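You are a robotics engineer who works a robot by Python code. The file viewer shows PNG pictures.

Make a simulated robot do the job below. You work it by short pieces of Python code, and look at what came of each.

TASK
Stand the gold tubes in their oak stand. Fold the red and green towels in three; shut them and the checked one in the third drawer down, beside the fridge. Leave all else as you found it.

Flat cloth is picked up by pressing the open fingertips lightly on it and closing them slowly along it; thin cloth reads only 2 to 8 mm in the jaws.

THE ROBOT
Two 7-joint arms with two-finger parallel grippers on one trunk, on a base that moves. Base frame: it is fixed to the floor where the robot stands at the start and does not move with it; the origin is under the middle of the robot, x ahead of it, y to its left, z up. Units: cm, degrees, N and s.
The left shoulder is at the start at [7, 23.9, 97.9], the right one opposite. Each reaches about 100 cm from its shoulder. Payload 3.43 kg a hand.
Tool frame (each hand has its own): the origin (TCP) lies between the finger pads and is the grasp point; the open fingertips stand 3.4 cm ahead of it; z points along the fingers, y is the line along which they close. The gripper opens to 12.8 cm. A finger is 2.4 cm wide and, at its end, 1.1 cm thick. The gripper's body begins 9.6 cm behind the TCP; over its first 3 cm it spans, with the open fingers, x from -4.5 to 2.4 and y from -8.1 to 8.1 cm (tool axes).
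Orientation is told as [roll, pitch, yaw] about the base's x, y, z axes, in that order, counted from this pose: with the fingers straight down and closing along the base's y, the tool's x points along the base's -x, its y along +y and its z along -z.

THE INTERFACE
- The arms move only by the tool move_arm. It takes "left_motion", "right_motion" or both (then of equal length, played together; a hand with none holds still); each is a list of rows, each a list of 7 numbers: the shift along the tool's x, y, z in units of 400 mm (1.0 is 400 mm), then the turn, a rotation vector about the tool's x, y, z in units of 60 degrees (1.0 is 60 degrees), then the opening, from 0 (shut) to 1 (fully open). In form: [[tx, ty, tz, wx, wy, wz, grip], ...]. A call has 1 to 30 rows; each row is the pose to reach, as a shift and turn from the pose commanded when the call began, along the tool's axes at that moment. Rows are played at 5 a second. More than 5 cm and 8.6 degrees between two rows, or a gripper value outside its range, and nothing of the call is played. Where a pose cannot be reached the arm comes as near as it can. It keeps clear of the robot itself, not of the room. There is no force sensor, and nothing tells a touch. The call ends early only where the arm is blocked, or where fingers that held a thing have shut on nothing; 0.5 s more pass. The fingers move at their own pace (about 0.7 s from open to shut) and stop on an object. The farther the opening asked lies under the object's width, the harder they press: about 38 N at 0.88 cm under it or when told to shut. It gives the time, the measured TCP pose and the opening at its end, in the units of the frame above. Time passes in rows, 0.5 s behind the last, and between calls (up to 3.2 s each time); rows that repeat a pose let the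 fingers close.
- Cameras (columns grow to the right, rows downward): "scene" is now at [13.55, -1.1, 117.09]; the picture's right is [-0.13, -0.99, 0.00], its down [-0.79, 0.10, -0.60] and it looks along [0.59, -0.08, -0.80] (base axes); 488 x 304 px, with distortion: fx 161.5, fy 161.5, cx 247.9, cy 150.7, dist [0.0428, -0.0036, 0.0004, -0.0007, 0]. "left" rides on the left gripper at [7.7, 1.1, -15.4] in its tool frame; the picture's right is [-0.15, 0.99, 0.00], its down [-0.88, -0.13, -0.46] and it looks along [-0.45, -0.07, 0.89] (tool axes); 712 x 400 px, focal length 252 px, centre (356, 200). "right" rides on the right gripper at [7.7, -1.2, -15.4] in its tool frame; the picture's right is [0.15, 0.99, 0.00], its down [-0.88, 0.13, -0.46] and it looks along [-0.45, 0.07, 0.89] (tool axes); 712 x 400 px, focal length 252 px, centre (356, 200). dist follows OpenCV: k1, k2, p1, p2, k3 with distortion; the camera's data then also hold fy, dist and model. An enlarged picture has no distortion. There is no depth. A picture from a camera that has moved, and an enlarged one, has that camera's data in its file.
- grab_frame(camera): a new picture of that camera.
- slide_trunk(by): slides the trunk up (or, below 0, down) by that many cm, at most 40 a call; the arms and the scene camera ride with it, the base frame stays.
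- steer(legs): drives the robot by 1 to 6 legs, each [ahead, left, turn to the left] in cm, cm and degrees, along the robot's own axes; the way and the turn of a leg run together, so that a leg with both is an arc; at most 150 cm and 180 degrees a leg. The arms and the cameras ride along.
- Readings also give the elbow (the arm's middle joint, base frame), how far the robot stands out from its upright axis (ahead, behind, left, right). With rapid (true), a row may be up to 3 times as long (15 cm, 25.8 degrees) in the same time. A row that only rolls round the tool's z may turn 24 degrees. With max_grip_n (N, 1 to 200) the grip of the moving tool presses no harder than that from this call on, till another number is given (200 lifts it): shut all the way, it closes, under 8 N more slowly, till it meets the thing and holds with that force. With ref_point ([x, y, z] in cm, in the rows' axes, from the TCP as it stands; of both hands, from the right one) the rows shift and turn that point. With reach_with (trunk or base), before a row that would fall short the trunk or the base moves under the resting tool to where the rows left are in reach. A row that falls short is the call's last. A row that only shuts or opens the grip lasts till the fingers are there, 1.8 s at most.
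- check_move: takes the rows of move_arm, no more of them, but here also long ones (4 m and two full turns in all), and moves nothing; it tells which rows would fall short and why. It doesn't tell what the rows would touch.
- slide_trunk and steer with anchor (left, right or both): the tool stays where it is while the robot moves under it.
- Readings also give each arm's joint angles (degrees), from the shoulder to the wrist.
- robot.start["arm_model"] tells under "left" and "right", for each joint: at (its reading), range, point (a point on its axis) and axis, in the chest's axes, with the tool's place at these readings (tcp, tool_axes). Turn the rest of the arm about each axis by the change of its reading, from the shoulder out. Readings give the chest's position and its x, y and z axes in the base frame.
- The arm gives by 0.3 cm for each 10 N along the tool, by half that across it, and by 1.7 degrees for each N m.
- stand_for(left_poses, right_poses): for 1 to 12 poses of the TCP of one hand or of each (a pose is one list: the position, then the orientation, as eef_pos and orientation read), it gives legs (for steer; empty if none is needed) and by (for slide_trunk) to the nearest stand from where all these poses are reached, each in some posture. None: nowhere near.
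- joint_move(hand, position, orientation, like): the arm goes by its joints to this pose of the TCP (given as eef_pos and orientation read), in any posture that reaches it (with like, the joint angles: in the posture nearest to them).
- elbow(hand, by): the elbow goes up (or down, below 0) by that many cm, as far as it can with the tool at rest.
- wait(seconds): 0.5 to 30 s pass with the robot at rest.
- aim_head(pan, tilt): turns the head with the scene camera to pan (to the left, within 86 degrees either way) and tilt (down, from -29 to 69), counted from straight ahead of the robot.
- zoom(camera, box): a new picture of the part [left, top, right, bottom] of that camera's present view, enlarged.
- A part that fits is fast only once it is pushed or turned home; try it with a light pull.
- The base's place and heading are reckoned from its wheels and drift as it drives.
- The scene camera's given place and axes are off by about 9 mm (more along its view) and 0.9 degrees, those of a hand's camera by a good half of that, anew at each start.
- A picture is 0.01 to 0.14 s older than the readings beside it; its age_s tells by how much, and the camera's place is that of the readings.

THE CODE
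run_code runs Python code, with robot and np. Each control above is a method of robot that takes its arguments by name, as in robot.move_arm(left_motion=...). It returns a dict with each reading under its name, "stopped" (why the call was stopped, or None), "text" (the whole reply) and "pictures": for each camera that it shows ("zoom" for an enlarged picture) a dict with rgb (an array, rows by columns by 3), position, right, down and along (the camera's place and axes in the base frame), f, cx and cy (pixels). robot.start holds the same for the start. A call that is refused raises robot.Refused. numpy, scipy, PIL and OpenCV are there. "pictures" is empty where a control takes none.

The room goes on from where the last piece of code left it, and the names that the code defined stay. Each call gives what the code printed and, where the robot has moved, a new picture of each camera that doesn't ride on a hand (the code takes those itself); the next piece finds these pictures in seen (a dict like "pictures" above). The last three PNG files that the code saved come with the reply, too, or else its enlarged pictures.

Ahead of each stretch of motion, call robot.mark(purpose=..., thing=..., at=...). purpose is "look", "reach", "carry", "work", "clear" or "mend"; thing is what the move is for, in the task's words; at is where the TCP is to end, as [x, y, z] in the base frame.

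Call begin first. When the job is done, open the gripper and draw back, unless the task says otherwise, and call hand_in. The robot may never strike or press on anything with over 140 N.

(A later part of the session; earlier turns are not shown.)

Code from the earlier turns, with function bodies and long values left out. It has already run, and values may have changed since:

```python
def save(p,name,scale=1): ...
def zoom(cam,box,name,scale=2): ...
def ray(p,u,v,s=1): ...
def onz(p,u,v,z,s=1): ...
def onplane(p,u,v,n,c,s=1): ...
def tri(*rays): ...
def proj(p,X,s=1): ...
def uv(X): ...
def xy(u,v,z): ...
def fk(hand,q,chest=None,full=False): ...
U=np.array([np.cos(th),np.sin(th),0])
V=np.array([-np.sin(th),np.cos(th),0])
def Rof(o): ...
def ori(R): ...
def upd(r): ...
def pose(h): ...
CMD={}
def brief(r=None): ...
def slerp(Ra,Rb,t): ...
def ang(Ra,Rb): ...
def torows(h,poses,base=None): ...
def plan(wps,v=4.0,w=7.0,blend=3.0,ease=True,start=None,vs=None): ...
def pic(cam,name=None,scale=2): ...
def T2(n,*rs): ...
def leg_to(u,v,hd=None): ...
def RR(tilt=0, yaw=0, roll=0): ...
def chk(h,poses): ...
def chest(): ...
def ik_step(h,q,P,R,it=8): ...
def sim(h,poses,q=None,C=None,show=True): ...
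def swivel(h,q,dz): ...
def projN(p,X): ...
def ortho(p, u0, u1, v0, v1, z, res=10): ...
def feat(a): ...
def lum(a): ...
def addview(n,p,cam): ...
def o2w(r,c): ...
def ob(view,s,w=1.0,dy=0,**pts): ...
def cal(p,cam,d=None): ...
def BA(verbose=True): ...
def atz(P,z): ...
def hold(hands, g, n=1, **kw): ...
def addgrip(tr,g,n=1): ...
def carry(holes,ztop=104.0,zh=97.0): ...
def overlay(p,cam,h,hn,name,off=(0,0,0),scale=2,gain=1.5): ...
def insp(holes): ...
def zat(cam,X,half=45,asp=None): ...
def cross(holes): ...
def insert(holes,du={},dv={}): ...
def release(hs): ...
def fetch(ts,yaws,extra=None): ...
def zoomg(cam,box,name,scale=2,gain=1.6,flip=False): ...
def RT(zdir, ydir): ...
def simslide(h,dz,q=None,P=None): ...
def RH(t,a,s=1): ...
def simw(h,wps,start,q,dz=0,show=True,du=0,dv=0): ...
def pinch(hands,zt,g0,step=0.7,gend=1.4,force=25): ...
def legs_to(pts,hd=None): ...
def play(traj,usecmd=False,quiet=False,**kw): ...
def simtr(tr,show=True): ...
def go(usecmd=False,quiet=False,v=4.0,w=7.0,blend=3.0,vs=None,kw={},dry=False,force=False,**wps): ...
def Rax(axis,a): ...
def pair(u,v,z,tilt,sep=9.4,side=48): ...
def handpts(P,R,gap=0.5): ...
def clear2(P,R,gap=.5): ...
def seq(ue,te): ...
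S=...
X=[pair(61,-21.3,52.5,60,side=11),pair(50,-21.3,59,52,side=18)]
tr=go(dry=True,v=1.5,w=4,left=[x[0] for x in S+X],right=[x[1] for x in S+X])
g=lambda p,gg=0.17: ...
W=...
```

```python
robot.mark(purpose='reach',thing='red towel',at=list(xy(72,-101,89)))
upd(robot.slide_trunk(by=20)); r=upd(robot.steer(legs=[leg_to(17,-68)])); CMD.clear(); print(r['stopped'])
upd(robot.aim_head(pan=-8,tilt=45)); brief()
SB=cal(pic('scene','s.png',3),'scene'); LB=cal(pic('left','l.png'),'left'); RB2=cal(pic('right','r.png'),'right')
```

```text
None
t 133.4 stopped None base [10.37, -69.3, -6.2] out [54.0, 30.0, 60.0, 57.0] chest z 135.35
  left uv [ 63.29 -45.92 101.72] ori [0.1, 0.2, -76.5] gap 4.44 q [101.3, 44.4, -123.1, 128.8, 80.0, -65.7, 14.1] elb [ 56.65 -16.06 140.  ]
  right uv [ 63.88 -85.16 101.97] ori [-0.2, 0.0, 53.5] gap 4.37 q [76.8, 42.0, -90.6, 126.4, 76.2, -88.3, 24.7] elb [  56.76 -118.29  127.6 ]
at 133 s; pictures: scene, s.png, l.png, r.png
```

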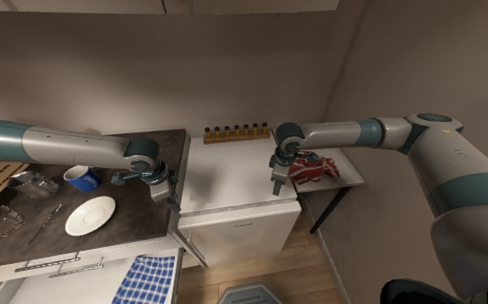

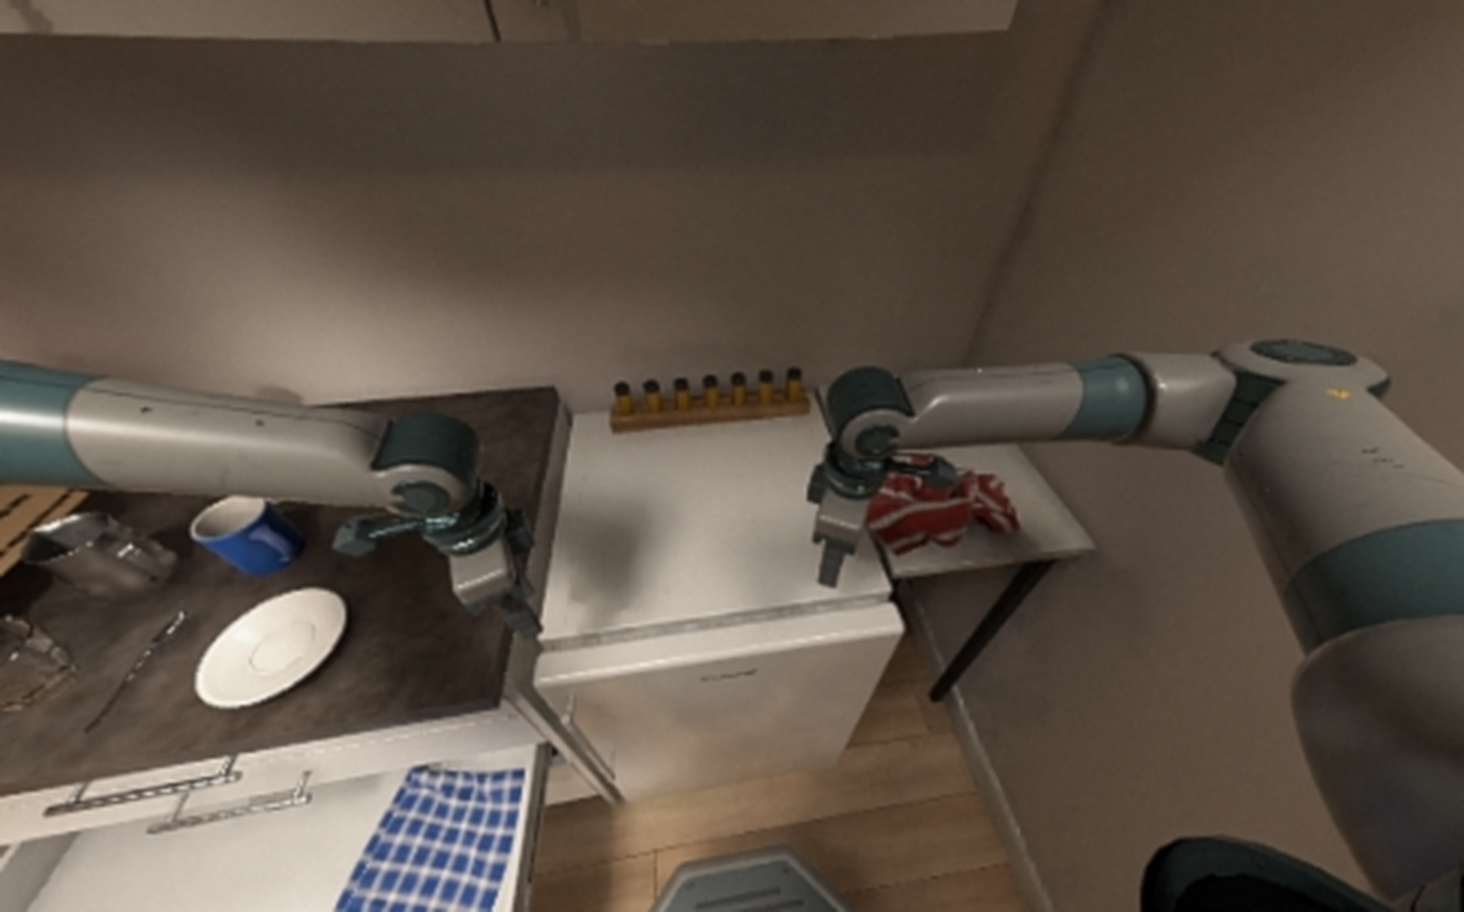

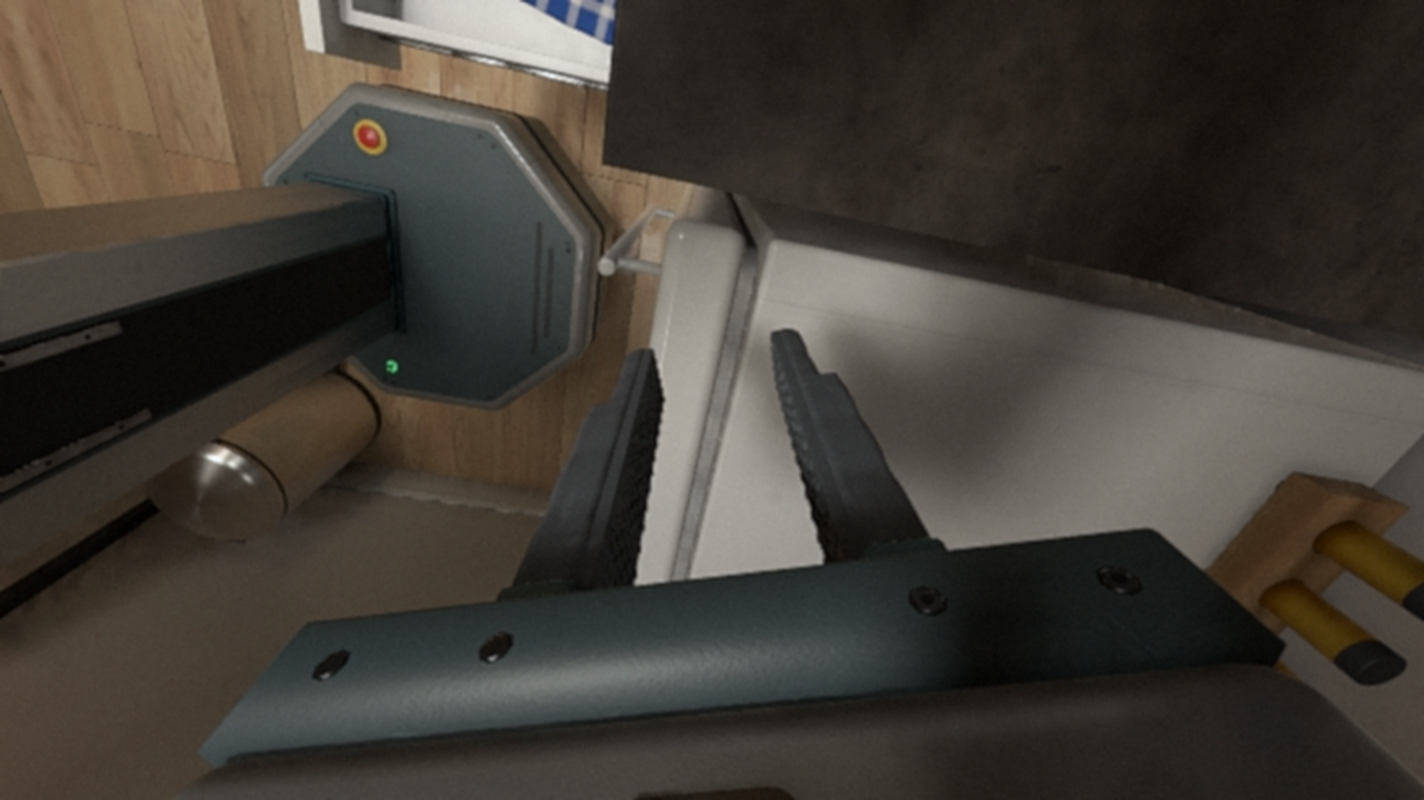

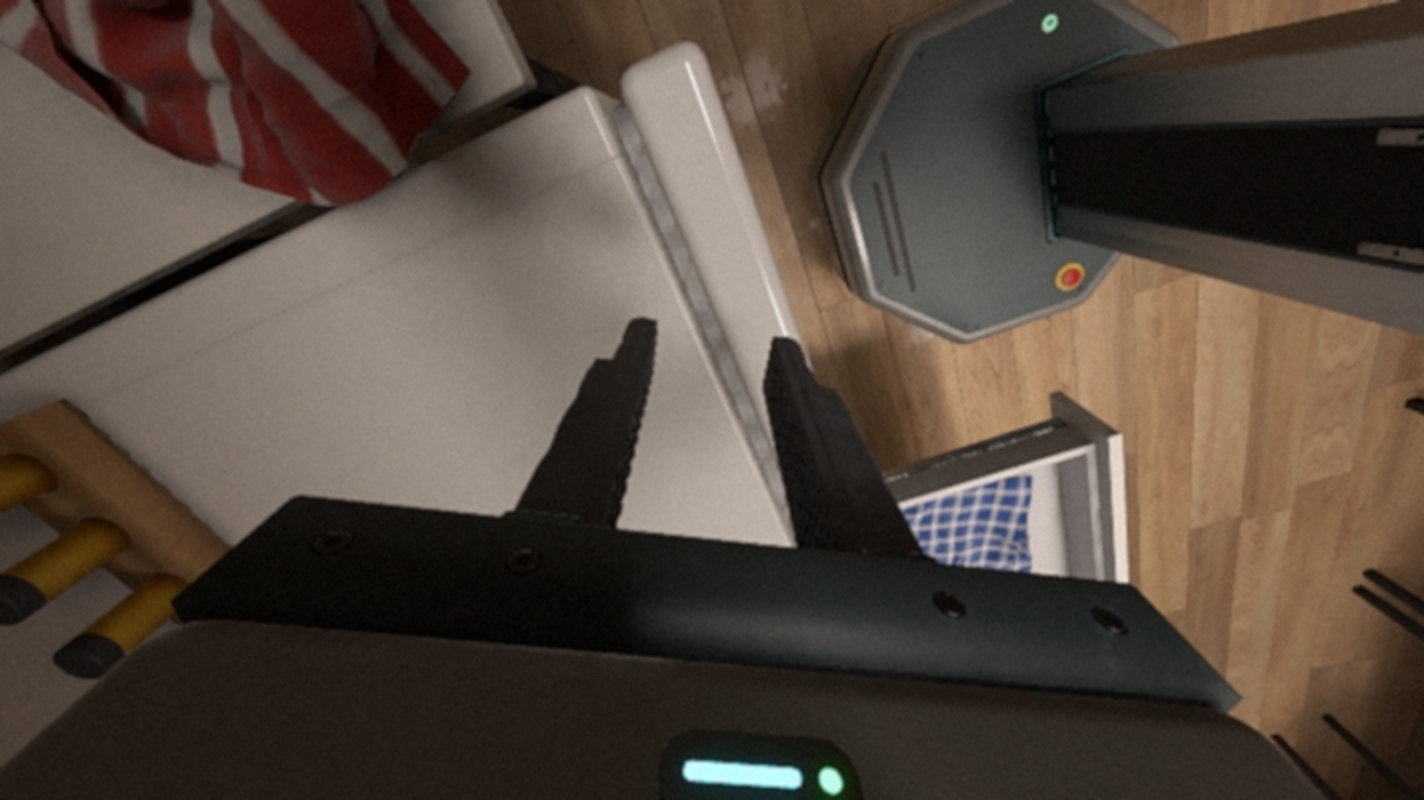

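```python
ZB=zoomg('scene',[195,115,285,160],'z1.png',3,1.4)
ZR=zoomg('scene',[280,140,370,200],'z2.png',3,1.6)
print('sLf0',uv(onz(LB,1293,472,85.13,2)),'sLb',uv(onz(LB,1407,509,88.1,2)),'sRf0',uv(onz(RB2,65,400,85.13,2)),'rA',uv(onz(RB2,470,72,85.77,2)),'table',uv(onz(RB2,537,83,85,2)),'counter',uv(onz(LB,604,164,91.2,2)))
```

```text
sLf0 [110.12 -51.77  85.13] sLb [116.19 -51.84  88.1 ] sRf0 [110.28 -94.49  85.13] rA [  71.55 -100.06   85.77] table [ 68.71 -98.43  85.  ] counter [ 56.99 -39.85  91.2 ]
at 133 s; pictures: z1.png, z2.png
```

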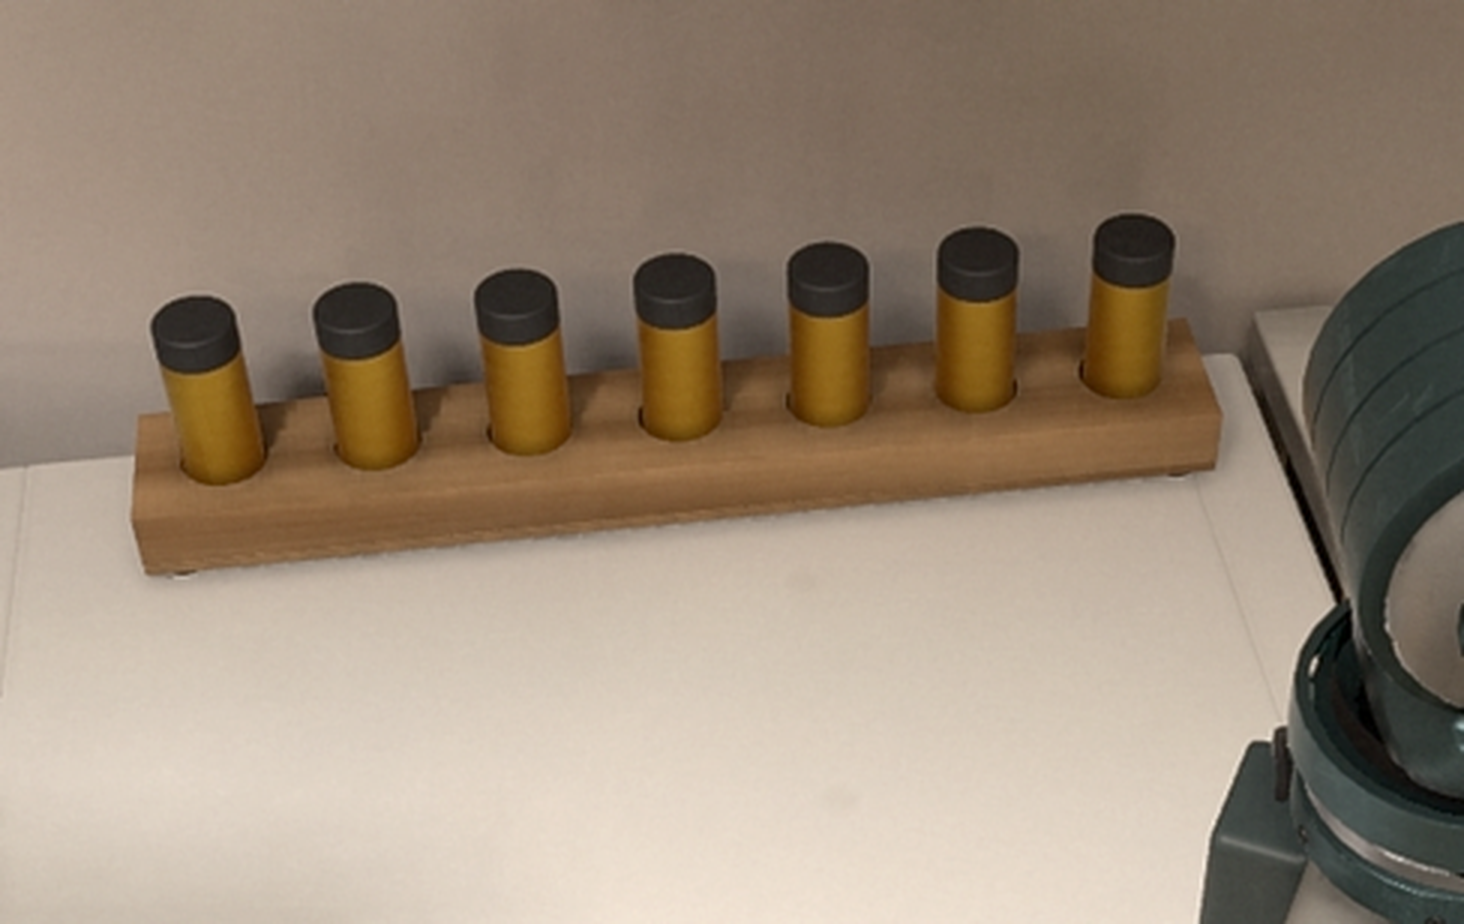

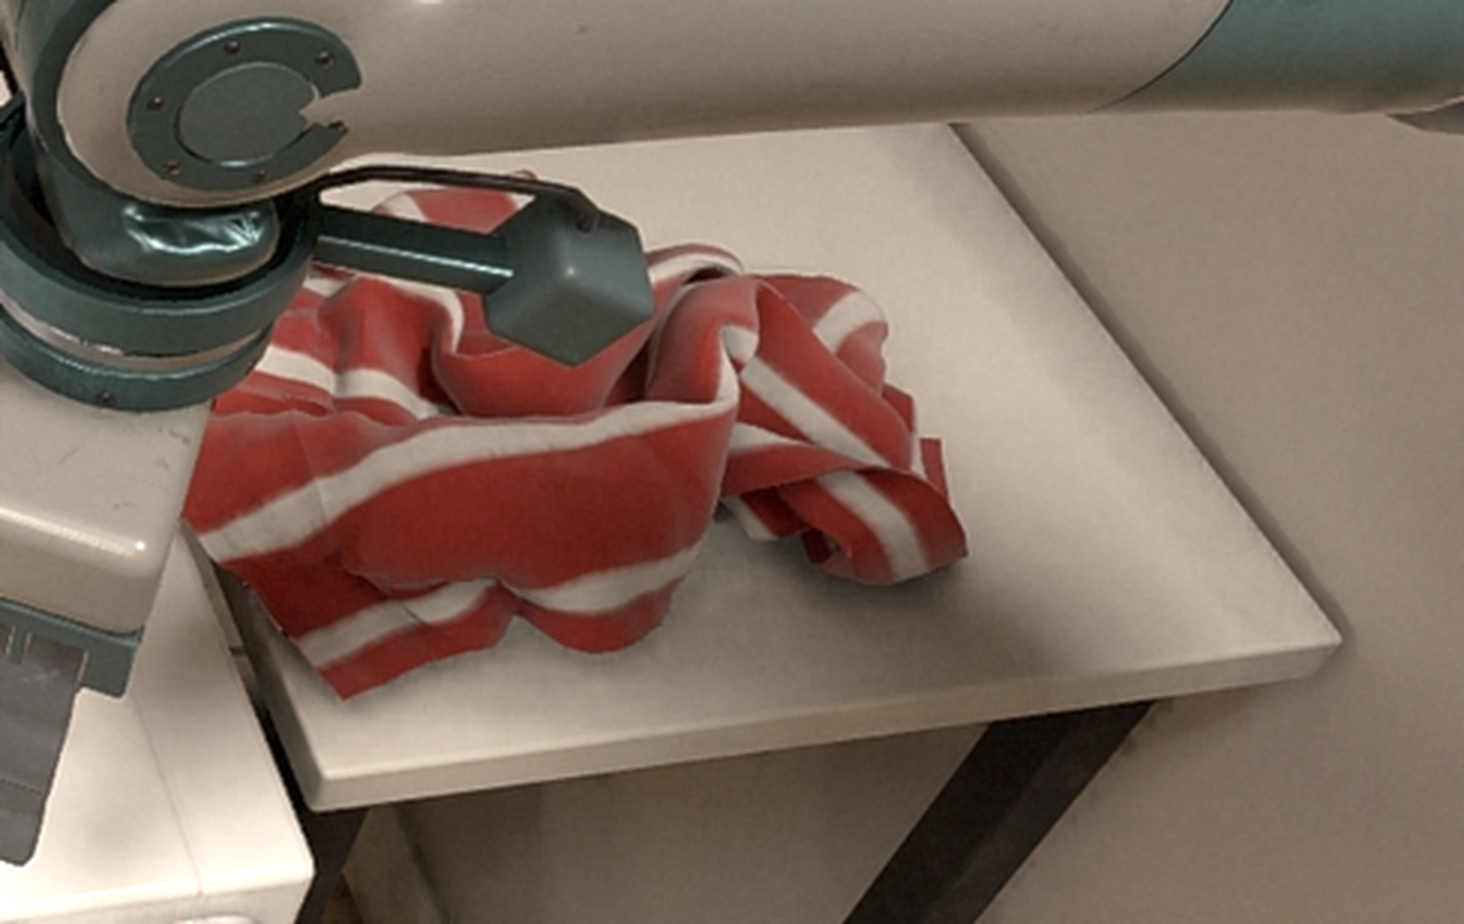

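```python
WALL=-134.2
rA=T2('rA',ray(RB2,470,72,2),ray(ZR,346,699,3))
print(uv(onz(ZR,500,645,85.4,3)),uv(onz(ZR,250,590,85.6,3)),uv(onz(ZR,318,778,85.1,3)))
Rl=RR(12,-82); G=xy(73.3,-101.4,88.6)
for tgt,Rr in((xy(92,-110,103),RR(10,75)),(xy(90,-112,103),RR(-10,90)),(xy(95,-108,103),RR(0,90))):
    W=dict(left=[(xy(68,-62,100),RR(8,-78),.35),(G+[0,0,4]+V*1,Rl,.35)],right=[(xy(82,-100,103),slerp(pose('right')[1],Rr,.6),.35),(tgt,Rr,.35)])
    tr=go(dry=True,**W)
    print(sim('left',tr['left'],show=False).round(),sim('right',tr['right']).round())
```

```text
rA uv [  71.4  -100.03   86.11] [0.06, 0.06]
[  73.   -106.22   85.4 ] [ 76.23 -98.67  85.6 ] [ 69.27 -98.57  85.1 ]
sim left min [  76.  -23. -122.   45.   80.  -65.  -10.] max [ 100.   43. -107.  127.   91.  -58.   15.] elb min [ 58. -64. 125.] max [ 67. -17. 140.] err 4.03 BAD
sim right min [ 77.  42. -90.  55.  77. -87. -64.] max [ 80.  49. -84. 124.  93. -79.  20.] elb min [  54. -122.  128.] max [  58. -118.  130.] err 0.0 
right q [ 79.55  41.58 -83.67  54.56  93.02 -80.43 -63.79] elbow end [  57.54 -117.96  129.55] v range -122.4 -118.0 zmin 127.9 maxerr 0.0 q6 -87.0 -79.0 q4 55.0 124.0
[  76.  -23. -107.   45.   91.  -62.  -10.] [ 80.  42. -84.  55.  93. -80. -64.]
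sim left min [  76.  -23. -122.   45.   80.  -65.  -10.] max [ 100.   43. -107.  127.   91.  -58.   15.] elb min [ 58. -64. 125.] max [ 67. -17. 140.] err 4.03 BAD
sim right min [ 77.  41. -93.  64.  77. -88. -66.] max [ 84.  45. -91. 123.  81. -85.  19.] elb min [  56. -120.  128.] max [  58. -118.  131.] err 0.0 
right q [ 83.75  41.08 -93.39  63.87  79.8  -85.11 -66.33] elbow end [  58.06 -117.65  131.46] v range -120.1 -117.6 zmin 128.0 maxerr 0.0 q6 -88.0 -85.0 q4 64.0 123.0
[  76.  -23. -107.   45.   91.  -62.  -10.] [ 84.  41. -93.  64.  80. -85. -66.]
sim left min [  76.  -23. -122.   45.   80.  -65.  -10.] max [ 100.   43. -107.  127.   91.  -58.   15.] elb min [ 58. -64. 125.] max [ 67. -17. 140.] err 4.03 BAD
sim right min [ 77.  32. -91.  45.  77. -87. -78.] max [ 82.  47. -88. 123.  87. -84.  19.] elb min [  55. -121.  128.] max [  62. -112.  131.] err 0.0 
right q [ 82.43  31.95 -88.45  44.53  87.26 -83.68 -77.79] elbow end [  61.65 -111.88  130.47] v range -121.2 -111.9 zmin 127.9 maxerr 0.0 q6 -87.0 -84.0 q4 45.0 123.0
[  76.  -23. -107.   45.   91.  -62.  -10.] [ 82.  32. -88.  45.  87. -84. -78.]
at 133 s; pictures: none, as the robot has not moved
```

```python
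Rl=RR(28,-75); tipc=xy(73.5,-102.0,85.1+0.5); G=tipc-Rl[:,2]*3.4; print(uv(G))
Rr=RR(-5,90); tgt=xy(93,-110,103)
W=dict(left=[(xy(69,-75,100),RR(20,-75),.38),(G+[0,0,3.5],Rl,.38)],right=[(xy(84,-102,103),slerp(pose('right')[1],Rr,.7),.35),(tgt,Rr,.35)])
tr=go(dry=True,left=W['left']+[(G,Rl,.38)])
if simtr(tr,False):
    robot.mark(purpose='reach',thing='red towel',at=list(G))
    go(**W)
    LB=zoomg('left',[176,40,536,260],'l.png',2,1.8); RB2=cal(pic('right','r.png'),'right')
```

```text
[  73.09 -100.46   88.6 ]
sim left min [  71.  -17. -122.   59.   73.  -64.    8.] max [ 100.   42. -108.  127.   80.  -42.   25.] elb min [ 58. -59. 122.] max [ 67. -17. 140.] err 0.0 
t 137.8 stopped None base [10.37, -69.3, -6.2] out [83.0, 30.0, 31.0, 54.0] chest z 135.37
  left uv [  73.13 -100.48   92.12] ori [0.0, -27.8, -80.9] gap 4.75 q [74.9, -14.9, -106.9, 65.0, 75.7, -44.9, 12.0] elb [ 63.12 -58.22 123.9 ]
  right uv [  93.01 -110.04  102.95] ori [0.3, 4.9, 84.2] gap 4.37 q [83.1, 36.7, -90.2, 55.0, 83.1, -84.8, -71.5] elb [  59.73 -114.97  131.  ]
at 138 s; pictures: scene, l.png, r.png
```

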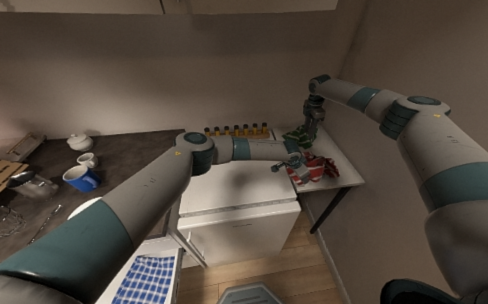

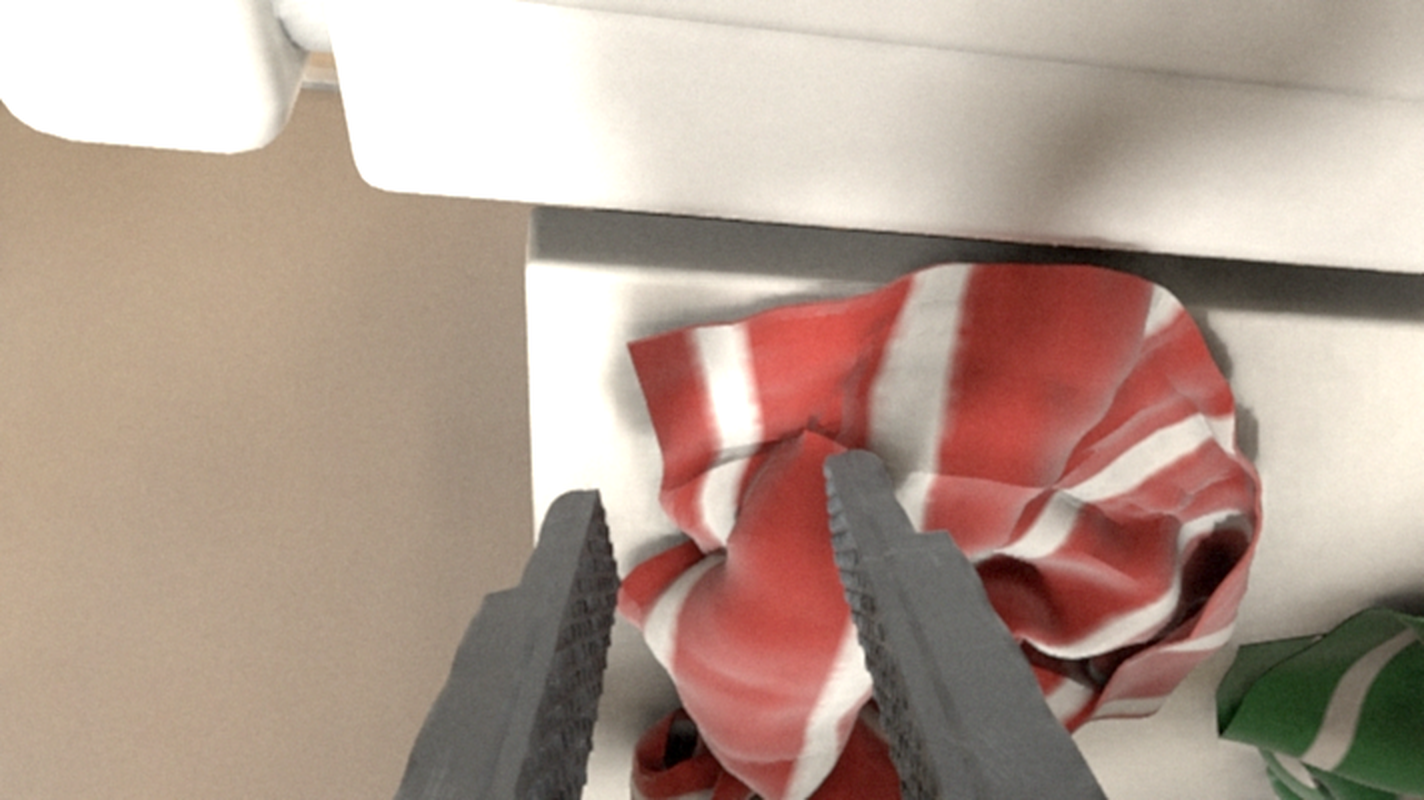

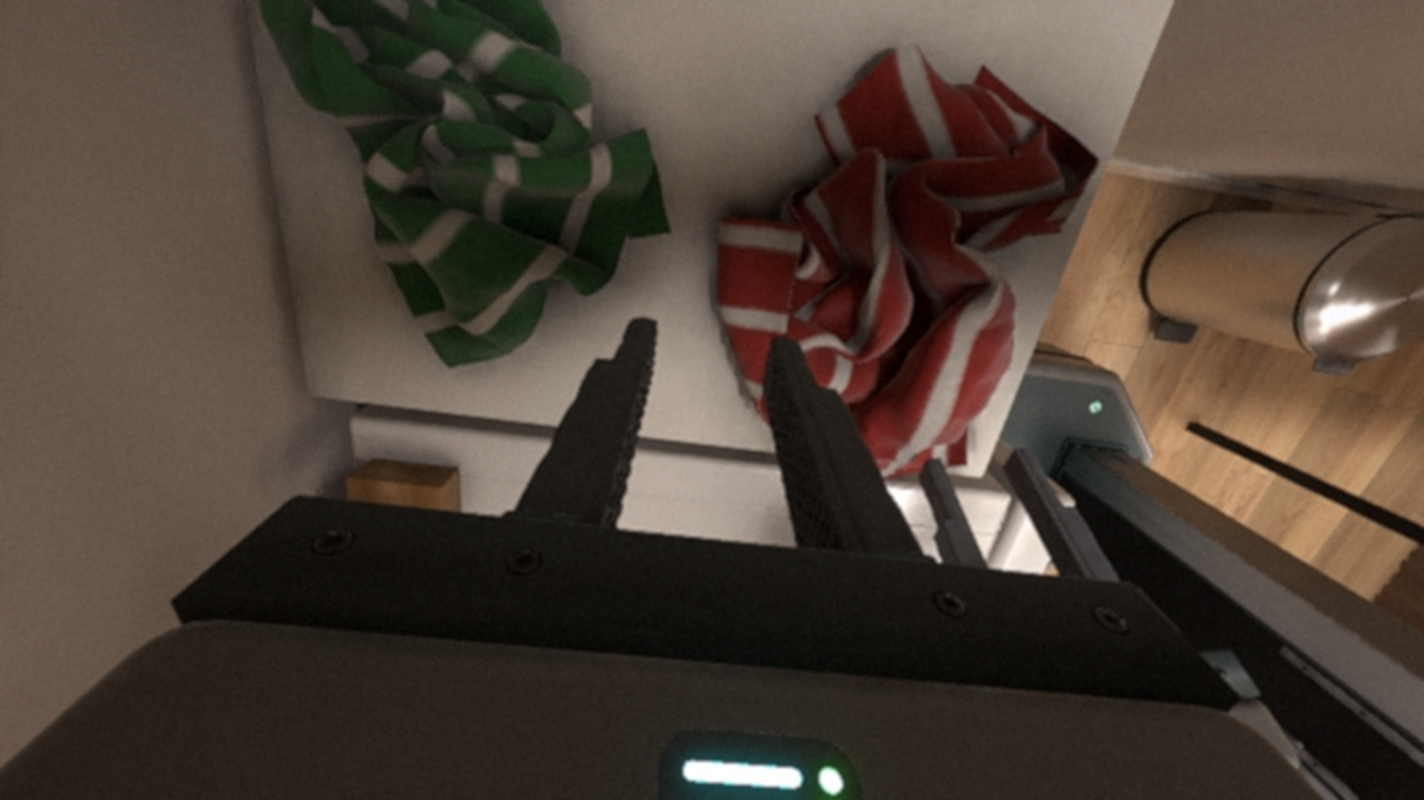

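```python
T2('table c',ray(LB,527,262,2),ray(RB2,977,478,2),ray(ZR,318,778,3))
T2('rA',ray(LB,628,343,2),ray(RB2,966,464,2),ray(ZR,346,699,3))
T2('table back-left',ray(RB2,311,394,2),ray(ZB,1256,314,3))
RZ=zoomg('right',[340,10,570,250],'z1.png',2,2.4)
for p in((628,343),(660,490),(700,327),(752,318),(810,428)): print(uv(onz(LB,*p,85.7,2)))
```

```text
table c uv [ 69.43 -98.64  84.8 ] [0.14, 0.18, 0.05]
rA uv [  71.53 -100.13   85.7 ] [0.11, 0.02, 0.12]
table back-left uv [119.79 -99.05  85.08] [0.02, 0.02]
[ 71.5  -99.98  85.7 ]
[  72.64 -104.86   85.7 ]
[ 73.04 -99.43  85.7 ]
[ 74.15 -99.1   85.7 ]
[  76.18 -102.34   85.7 ]
at 138 s; pictures: z1.png
```

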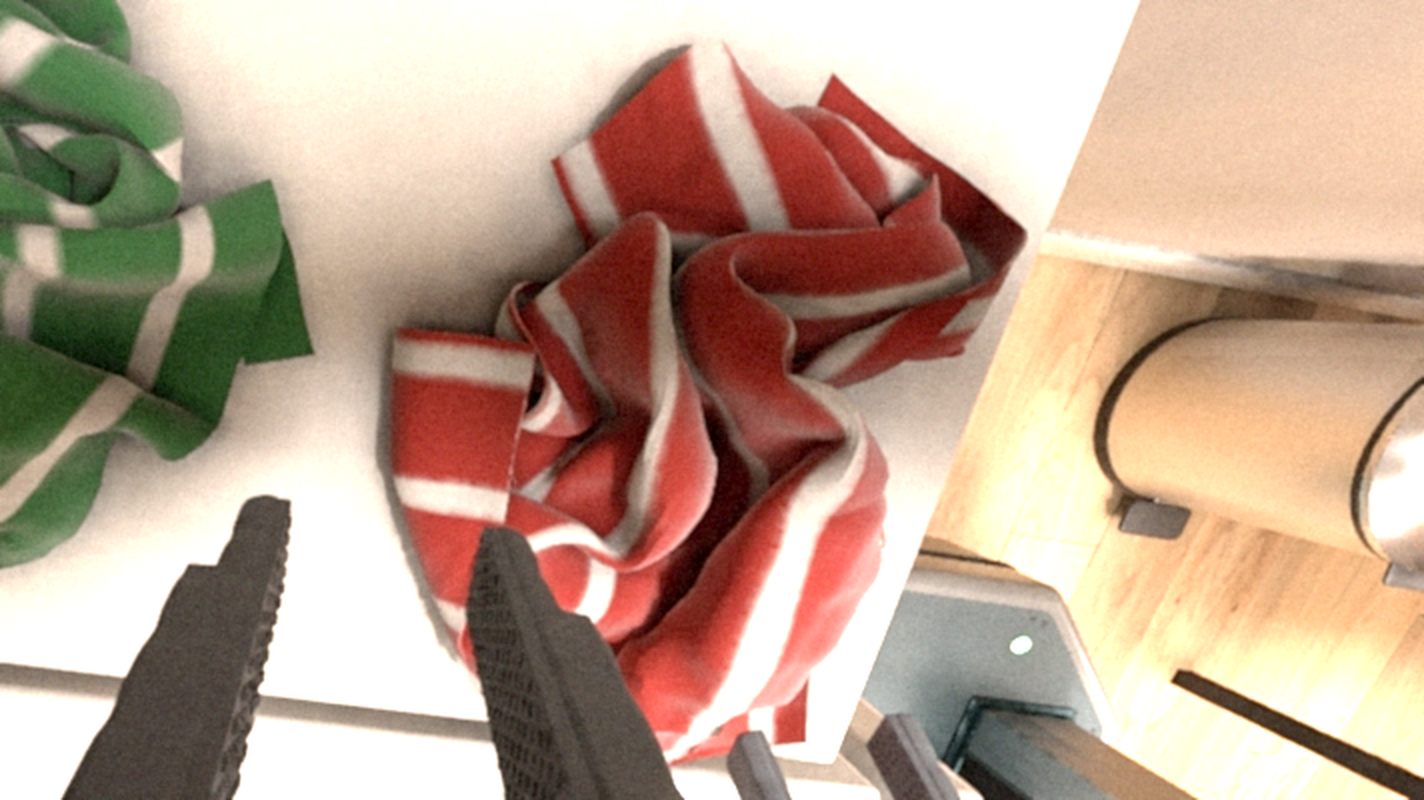

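```python
G2=G+xy(0,0.2,-0.15)
go(left=[(G2,Rl,.37)],v=1.5,quiet=True); print(uv(pose('left')[0]-G2))
robot.mark(purpose='work',thing='red towel',at=list(G2))
pinch(dict(left=(G2,Rl,1)),G2[2],4.7)
LB=zoomg('left',[226,70,486,230],'l.png',2,1.8)
```

```text
[ 0.05 -0.03  0.26]
t 140.8 stopped None base [10.37, -69.3, -6.2] out [83.0, 30.0, 31.0, 54.0] chest z 135.28
  left uv [ 74.97 -99.83  88.71] ori [0.0, -28.3, -81.0] gap 0.22 q [71.4, -15.4, -107.3, 58.2, 77.9, -42.2, 4.8] elb [ 62.14 -58.52 121.5 ]
  right uv [  92.96 -110.04  102.99] ori [0.3, 4.9, 84.1] gap 4.37 q [83.1, 36.6, -90.2, 54.9, 83.2, -84.9, -71.6] elb [  59.73 -114.97  131.  ]
at 141 s; pictures: scene, l.png
```

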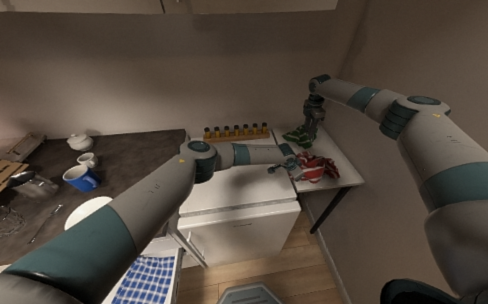

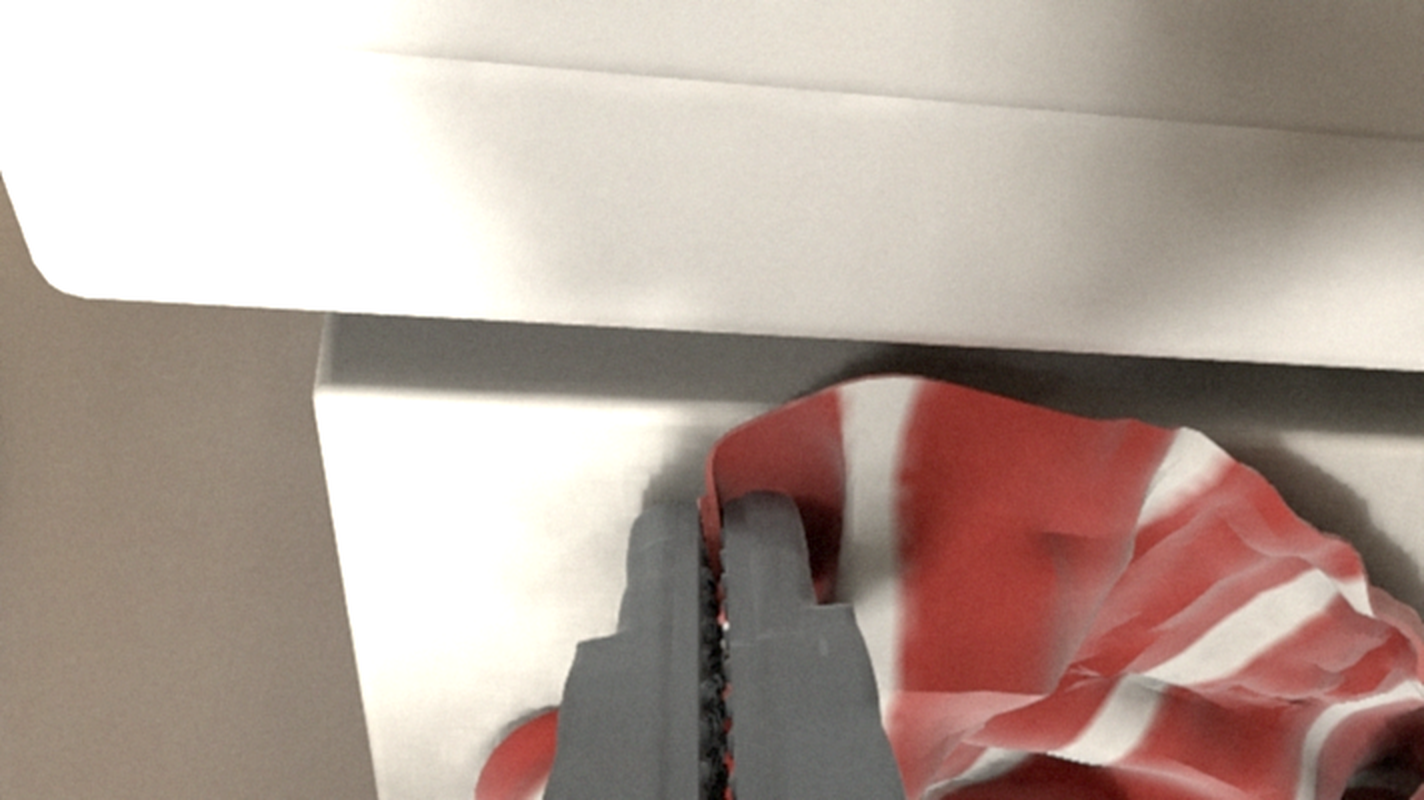

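```python
robot.mark(purpose='work',thing='red towel',at=list(xy(76,-62,101)))
go(left=[(xy(75,-97,94),Rl,0),(xy(76,-62,101),RR(28,-85),0)],usecmd=True,v=3)
ZR=zoomg('scene',[215,125,365,215],'z1.png',3,1.5); RB2=cal(pic('right','r.png'),'right');LB=cal(pic('left','l.png'),'left')
```

```text
t 145.3 stopped None base [10.37, -69.3, -6.2] out [83.0, 30.0, 54.0, 54.0] chest z 135.31
  left uv [ 75.98 -61.99 100.89] ori [0.1, -28.4, -90.8] gap 0.24 q [86.9, 35.9, -106.9, 104.9, 91.2, -45.1, -18.6] elb [ 60.84 -21.56 132.4 ]
  right uv [  93.   -109.99  102.98] ori [0.3, 4.9, 84.2] gap 4.37 q [83.1, 36.8, -90.2, 55.0, 83.2, -84.8, -71.6] elb [  59.74 -115.07  131.  ]
at 145 s; pictures: scene, z1.png, r.png, l.png
```

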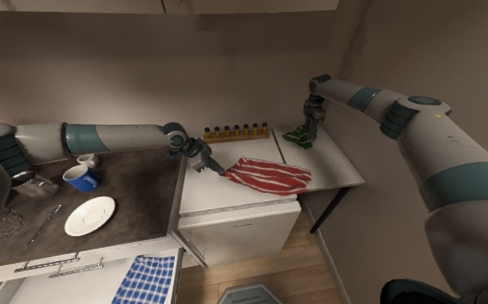

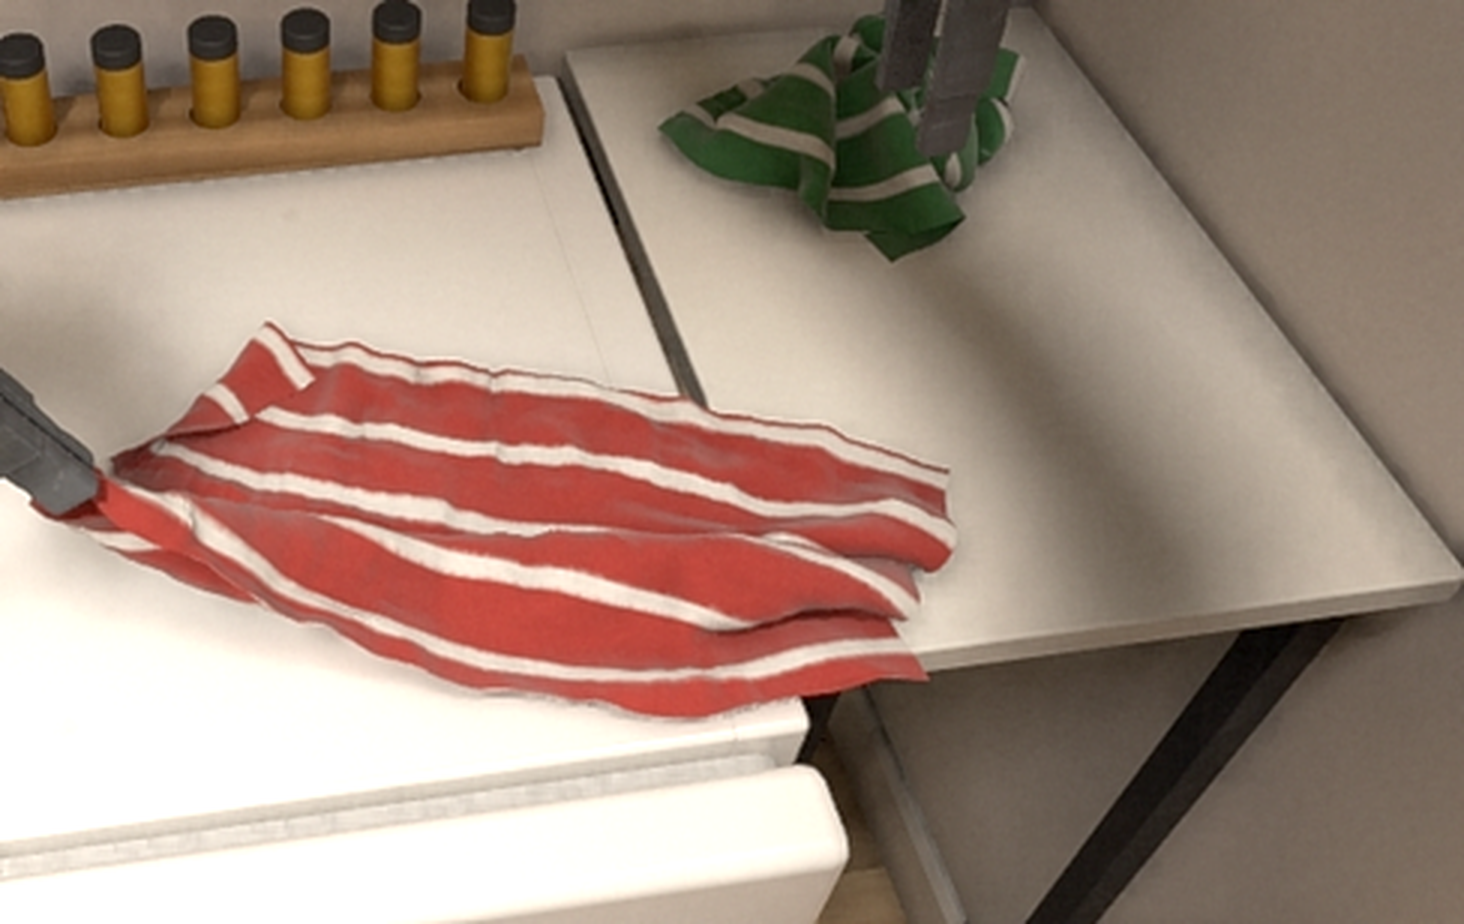

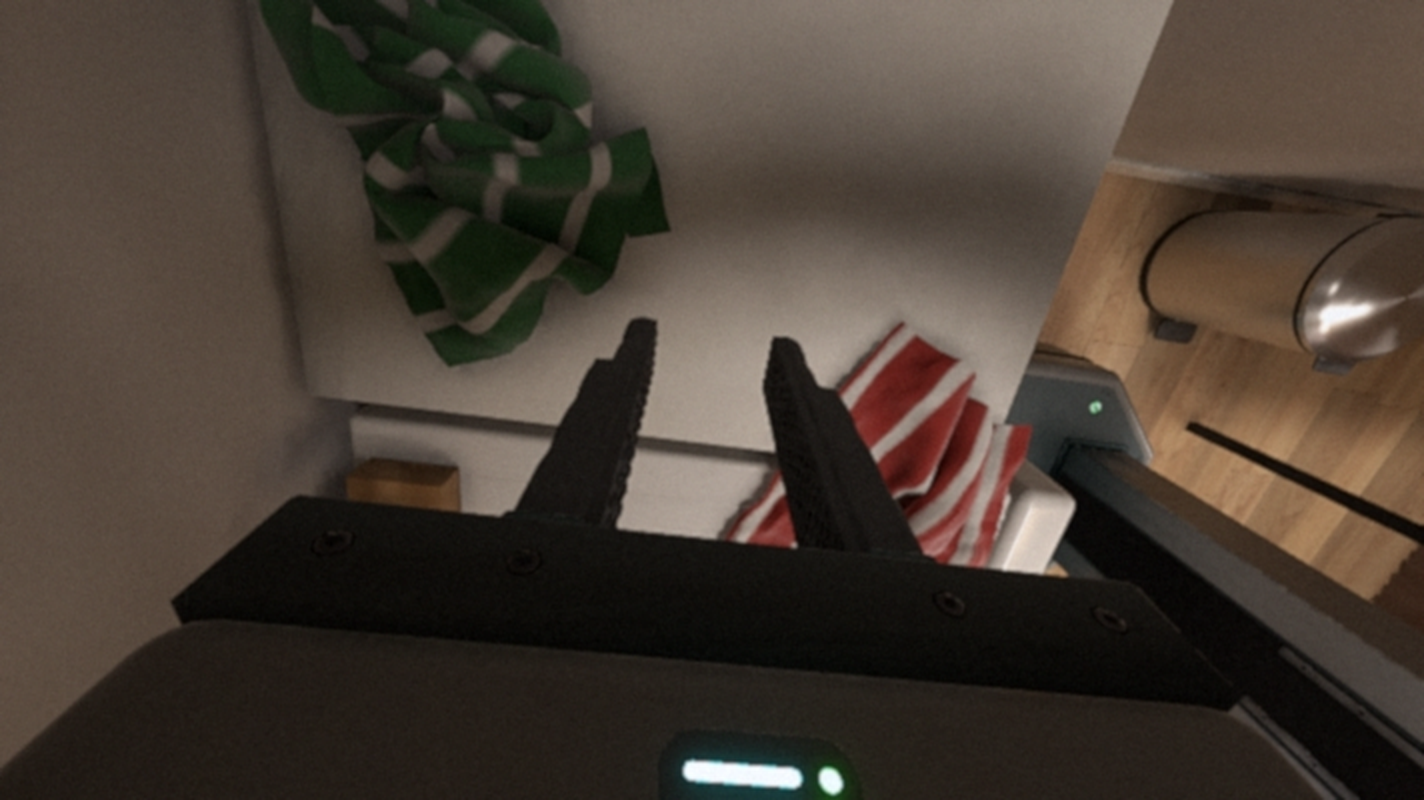

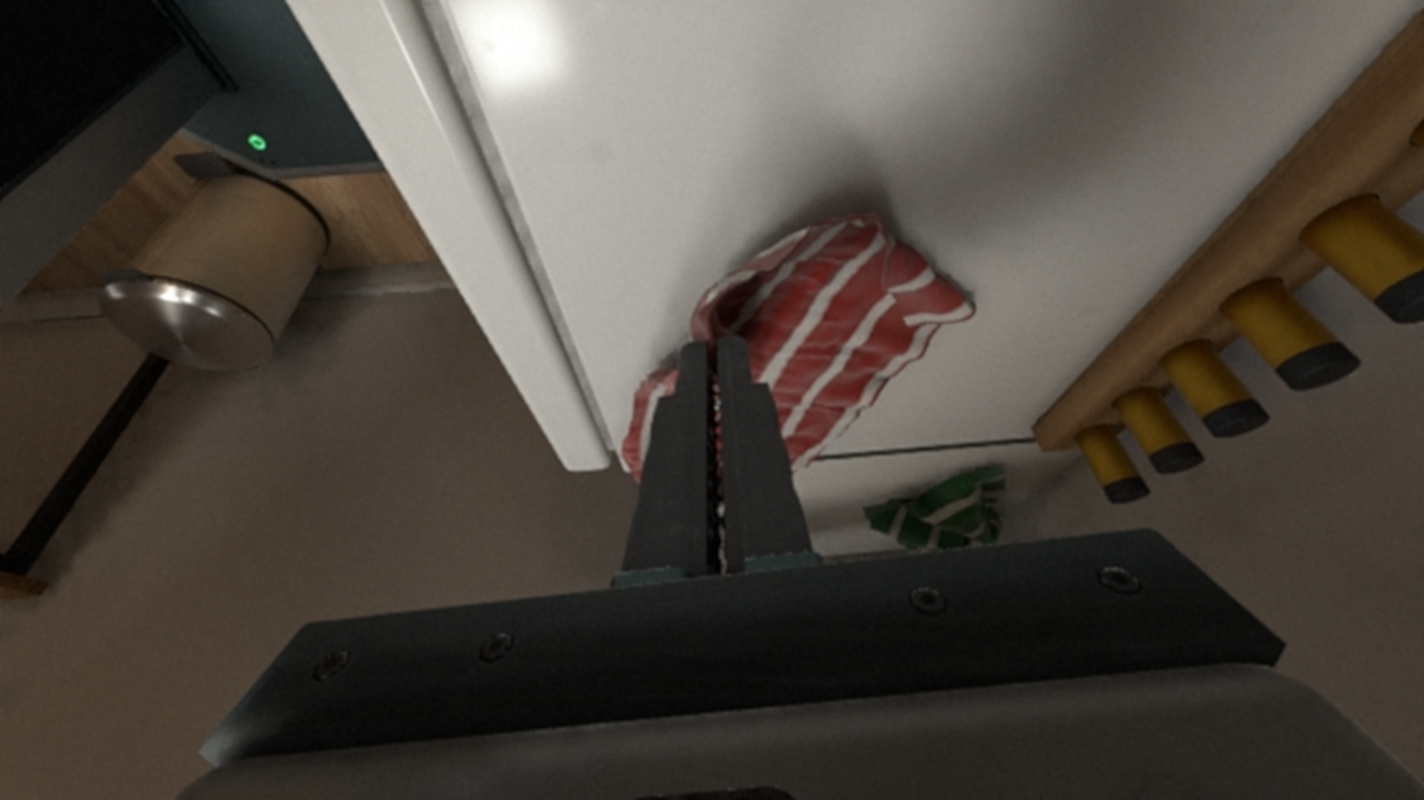

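```python
rB=T2('rB',ray(ZR,928,680,3),ray(RB2,1032,427,2)); rD=T2('rD',ray(ZR,948,470,3),ray(RB2,903,322,2)); rC=T2('rC',ray(ZR,305,386,3),ray(LB,905,323,2)); rF=T2('fold',ray(ZR,268,322,3),ray(LB,972,312,2))
print('long',np.linalg.norm(rD-rF)+np.linalg.norm(rF-rC))
for p in((268,322),(255,412),(165,450)): print(uv(onz(ZR,*p,85.5,3)))
for p in((560,385),(560,455),(540,530),(560,580),(560,670),(560,703)): print(uv(onz(ZR,*p,85.5,3)))
for z,s in((125,0),(125,15),(120,15)):
    W=dict(left=[(xy(68,-66,118),RR(15,-40),0),(xy(53,-66,z),Rax(U,-s)@RR(0,75),0)],right=[(xy(80,-100,103),RR(20,90),.35),(xy(54,-84,95),RR(60,85),.35)])
    tr=go(dry=True,**W); print(uv(W['left'][-1][1][:,2]))
```

```text
rB uv [  67.44 -103.72   85.51] [0.07, 0.07]
rD uv [  79.45 -110.07   85.66] [0.0, 0.0]
rC uv [ 91.06 -76.1   85.38] [0.03, 0.03]
fold uv [ 95.27 -74.5   86.39] [0.11, 0.11]
long 43.55441317356315
[ 96.25 -74.59  85.5 ]
[ 89.41 -73.    85.5 ]
[ 87.45 -67.72  85.5 ]
[ 88.76 -90.64  85.5 ]
[ 83.79 -89.37  85.5 ]
[ 79.03 -87.06  85.5 ]
[ 75.81 -87.33  85.5 ]
[ 70.67 -86.02  85.5 ]
[ 68.9  -85.57  85.5 ]
sim left min [  88.   14. -112.  107.   82.  -74.  -12.] max [ 136.   36. -100.  131.  123.  -46.  172.] elb min [ 55. -36. 133.] max [ 63. -22. 165.] err 0.0 
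sim right min [ 37.  38. -89.  57.  84. -85. -71.] max [ 83.  68. -80. 125. 110. -23. -54.] elb min [  36. -131.  121.] max [  60. -116.  131.] err 0.0 BAD
[ 0.  0. -1.]
sim left min [  88.   24. -112.  107.   82.  -70.  -12.] max [133.  36. -99. 137. 115. -46. 172.] elb min [ 55. -29. 133.] max [ 63. -22. 162.] err 0.0 
sim right min [ 37.  38. -89.  57.  84. -85. -71.] max [ 83.  68. -80. 125. 110. -23. -54.] elb min [  36. -131.  121.] max [  60. -116.  131.] err 0.0 BAD
[-0.   -0.26 -0.97]
sim left min [  88.   21. -118.  107.   82.  -70.  -12.] max [ 131.   36. -101.  140.  104.  -41.  172.] elb min [ 57. -32. 133.] max [ 63. -22. 161.] err 0.01 
sim right min [ 37.  38. -89.  57.  84. -85. -71.] max [ 83.  68. -80. 125. 110. -23. -54.] elb min [  36. -131.  121.] max [  60. -116.  131.] err 0.0 BAD
[-0.   -0.26 -0.97]
at 145 s; pictures: none, as the robot has not moved
```

```python
robot.mark(purpose='work',thing='red towel',at=list(xy(84,-47,93)))
W=dict(left=[(xy(81,-49,99),RR(25,-85),0),(xy(84,-46,95),RR(22,-85),0)],right=[(xy(90,-102,103),RR(-5,130),.35),(xy(87,-97,102),RR(0,170),.35)])
go(v=3,**W)
ZR=zoomg('scene',[190,135,330,220],'z1.png',3,1.5); RB2=cal(pic('right','r.png'),'right');LB=cal(pic('left','l.png'),'left')
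```

```text
t 149.1 stopped None base [10.37, -69.3, -6.2] out [80.0, 30.0, 58.0, 56.0] chest z 135.35
  left uv [ 83.98 -45.98  94.99] ori [0.1, -21.9, -91.0] gap 0.24 q [82.1, 41.9, -105.9, 84.0, 103.7, -52.6, -49.9] elb [ 57.94 -17.84 129.8 ]
  right uv [ 87.01 -97.   101.99] ori [0.1, 0.3, 163.9] gap 4.37 q [82.3, 38.6, -91.5, 79.3, 84.7, -82.3, -129.1] elb [  58.85 -116.17  130.5 ]
at 149 s; pictures: scene, z1.png, r.png, l.png
```

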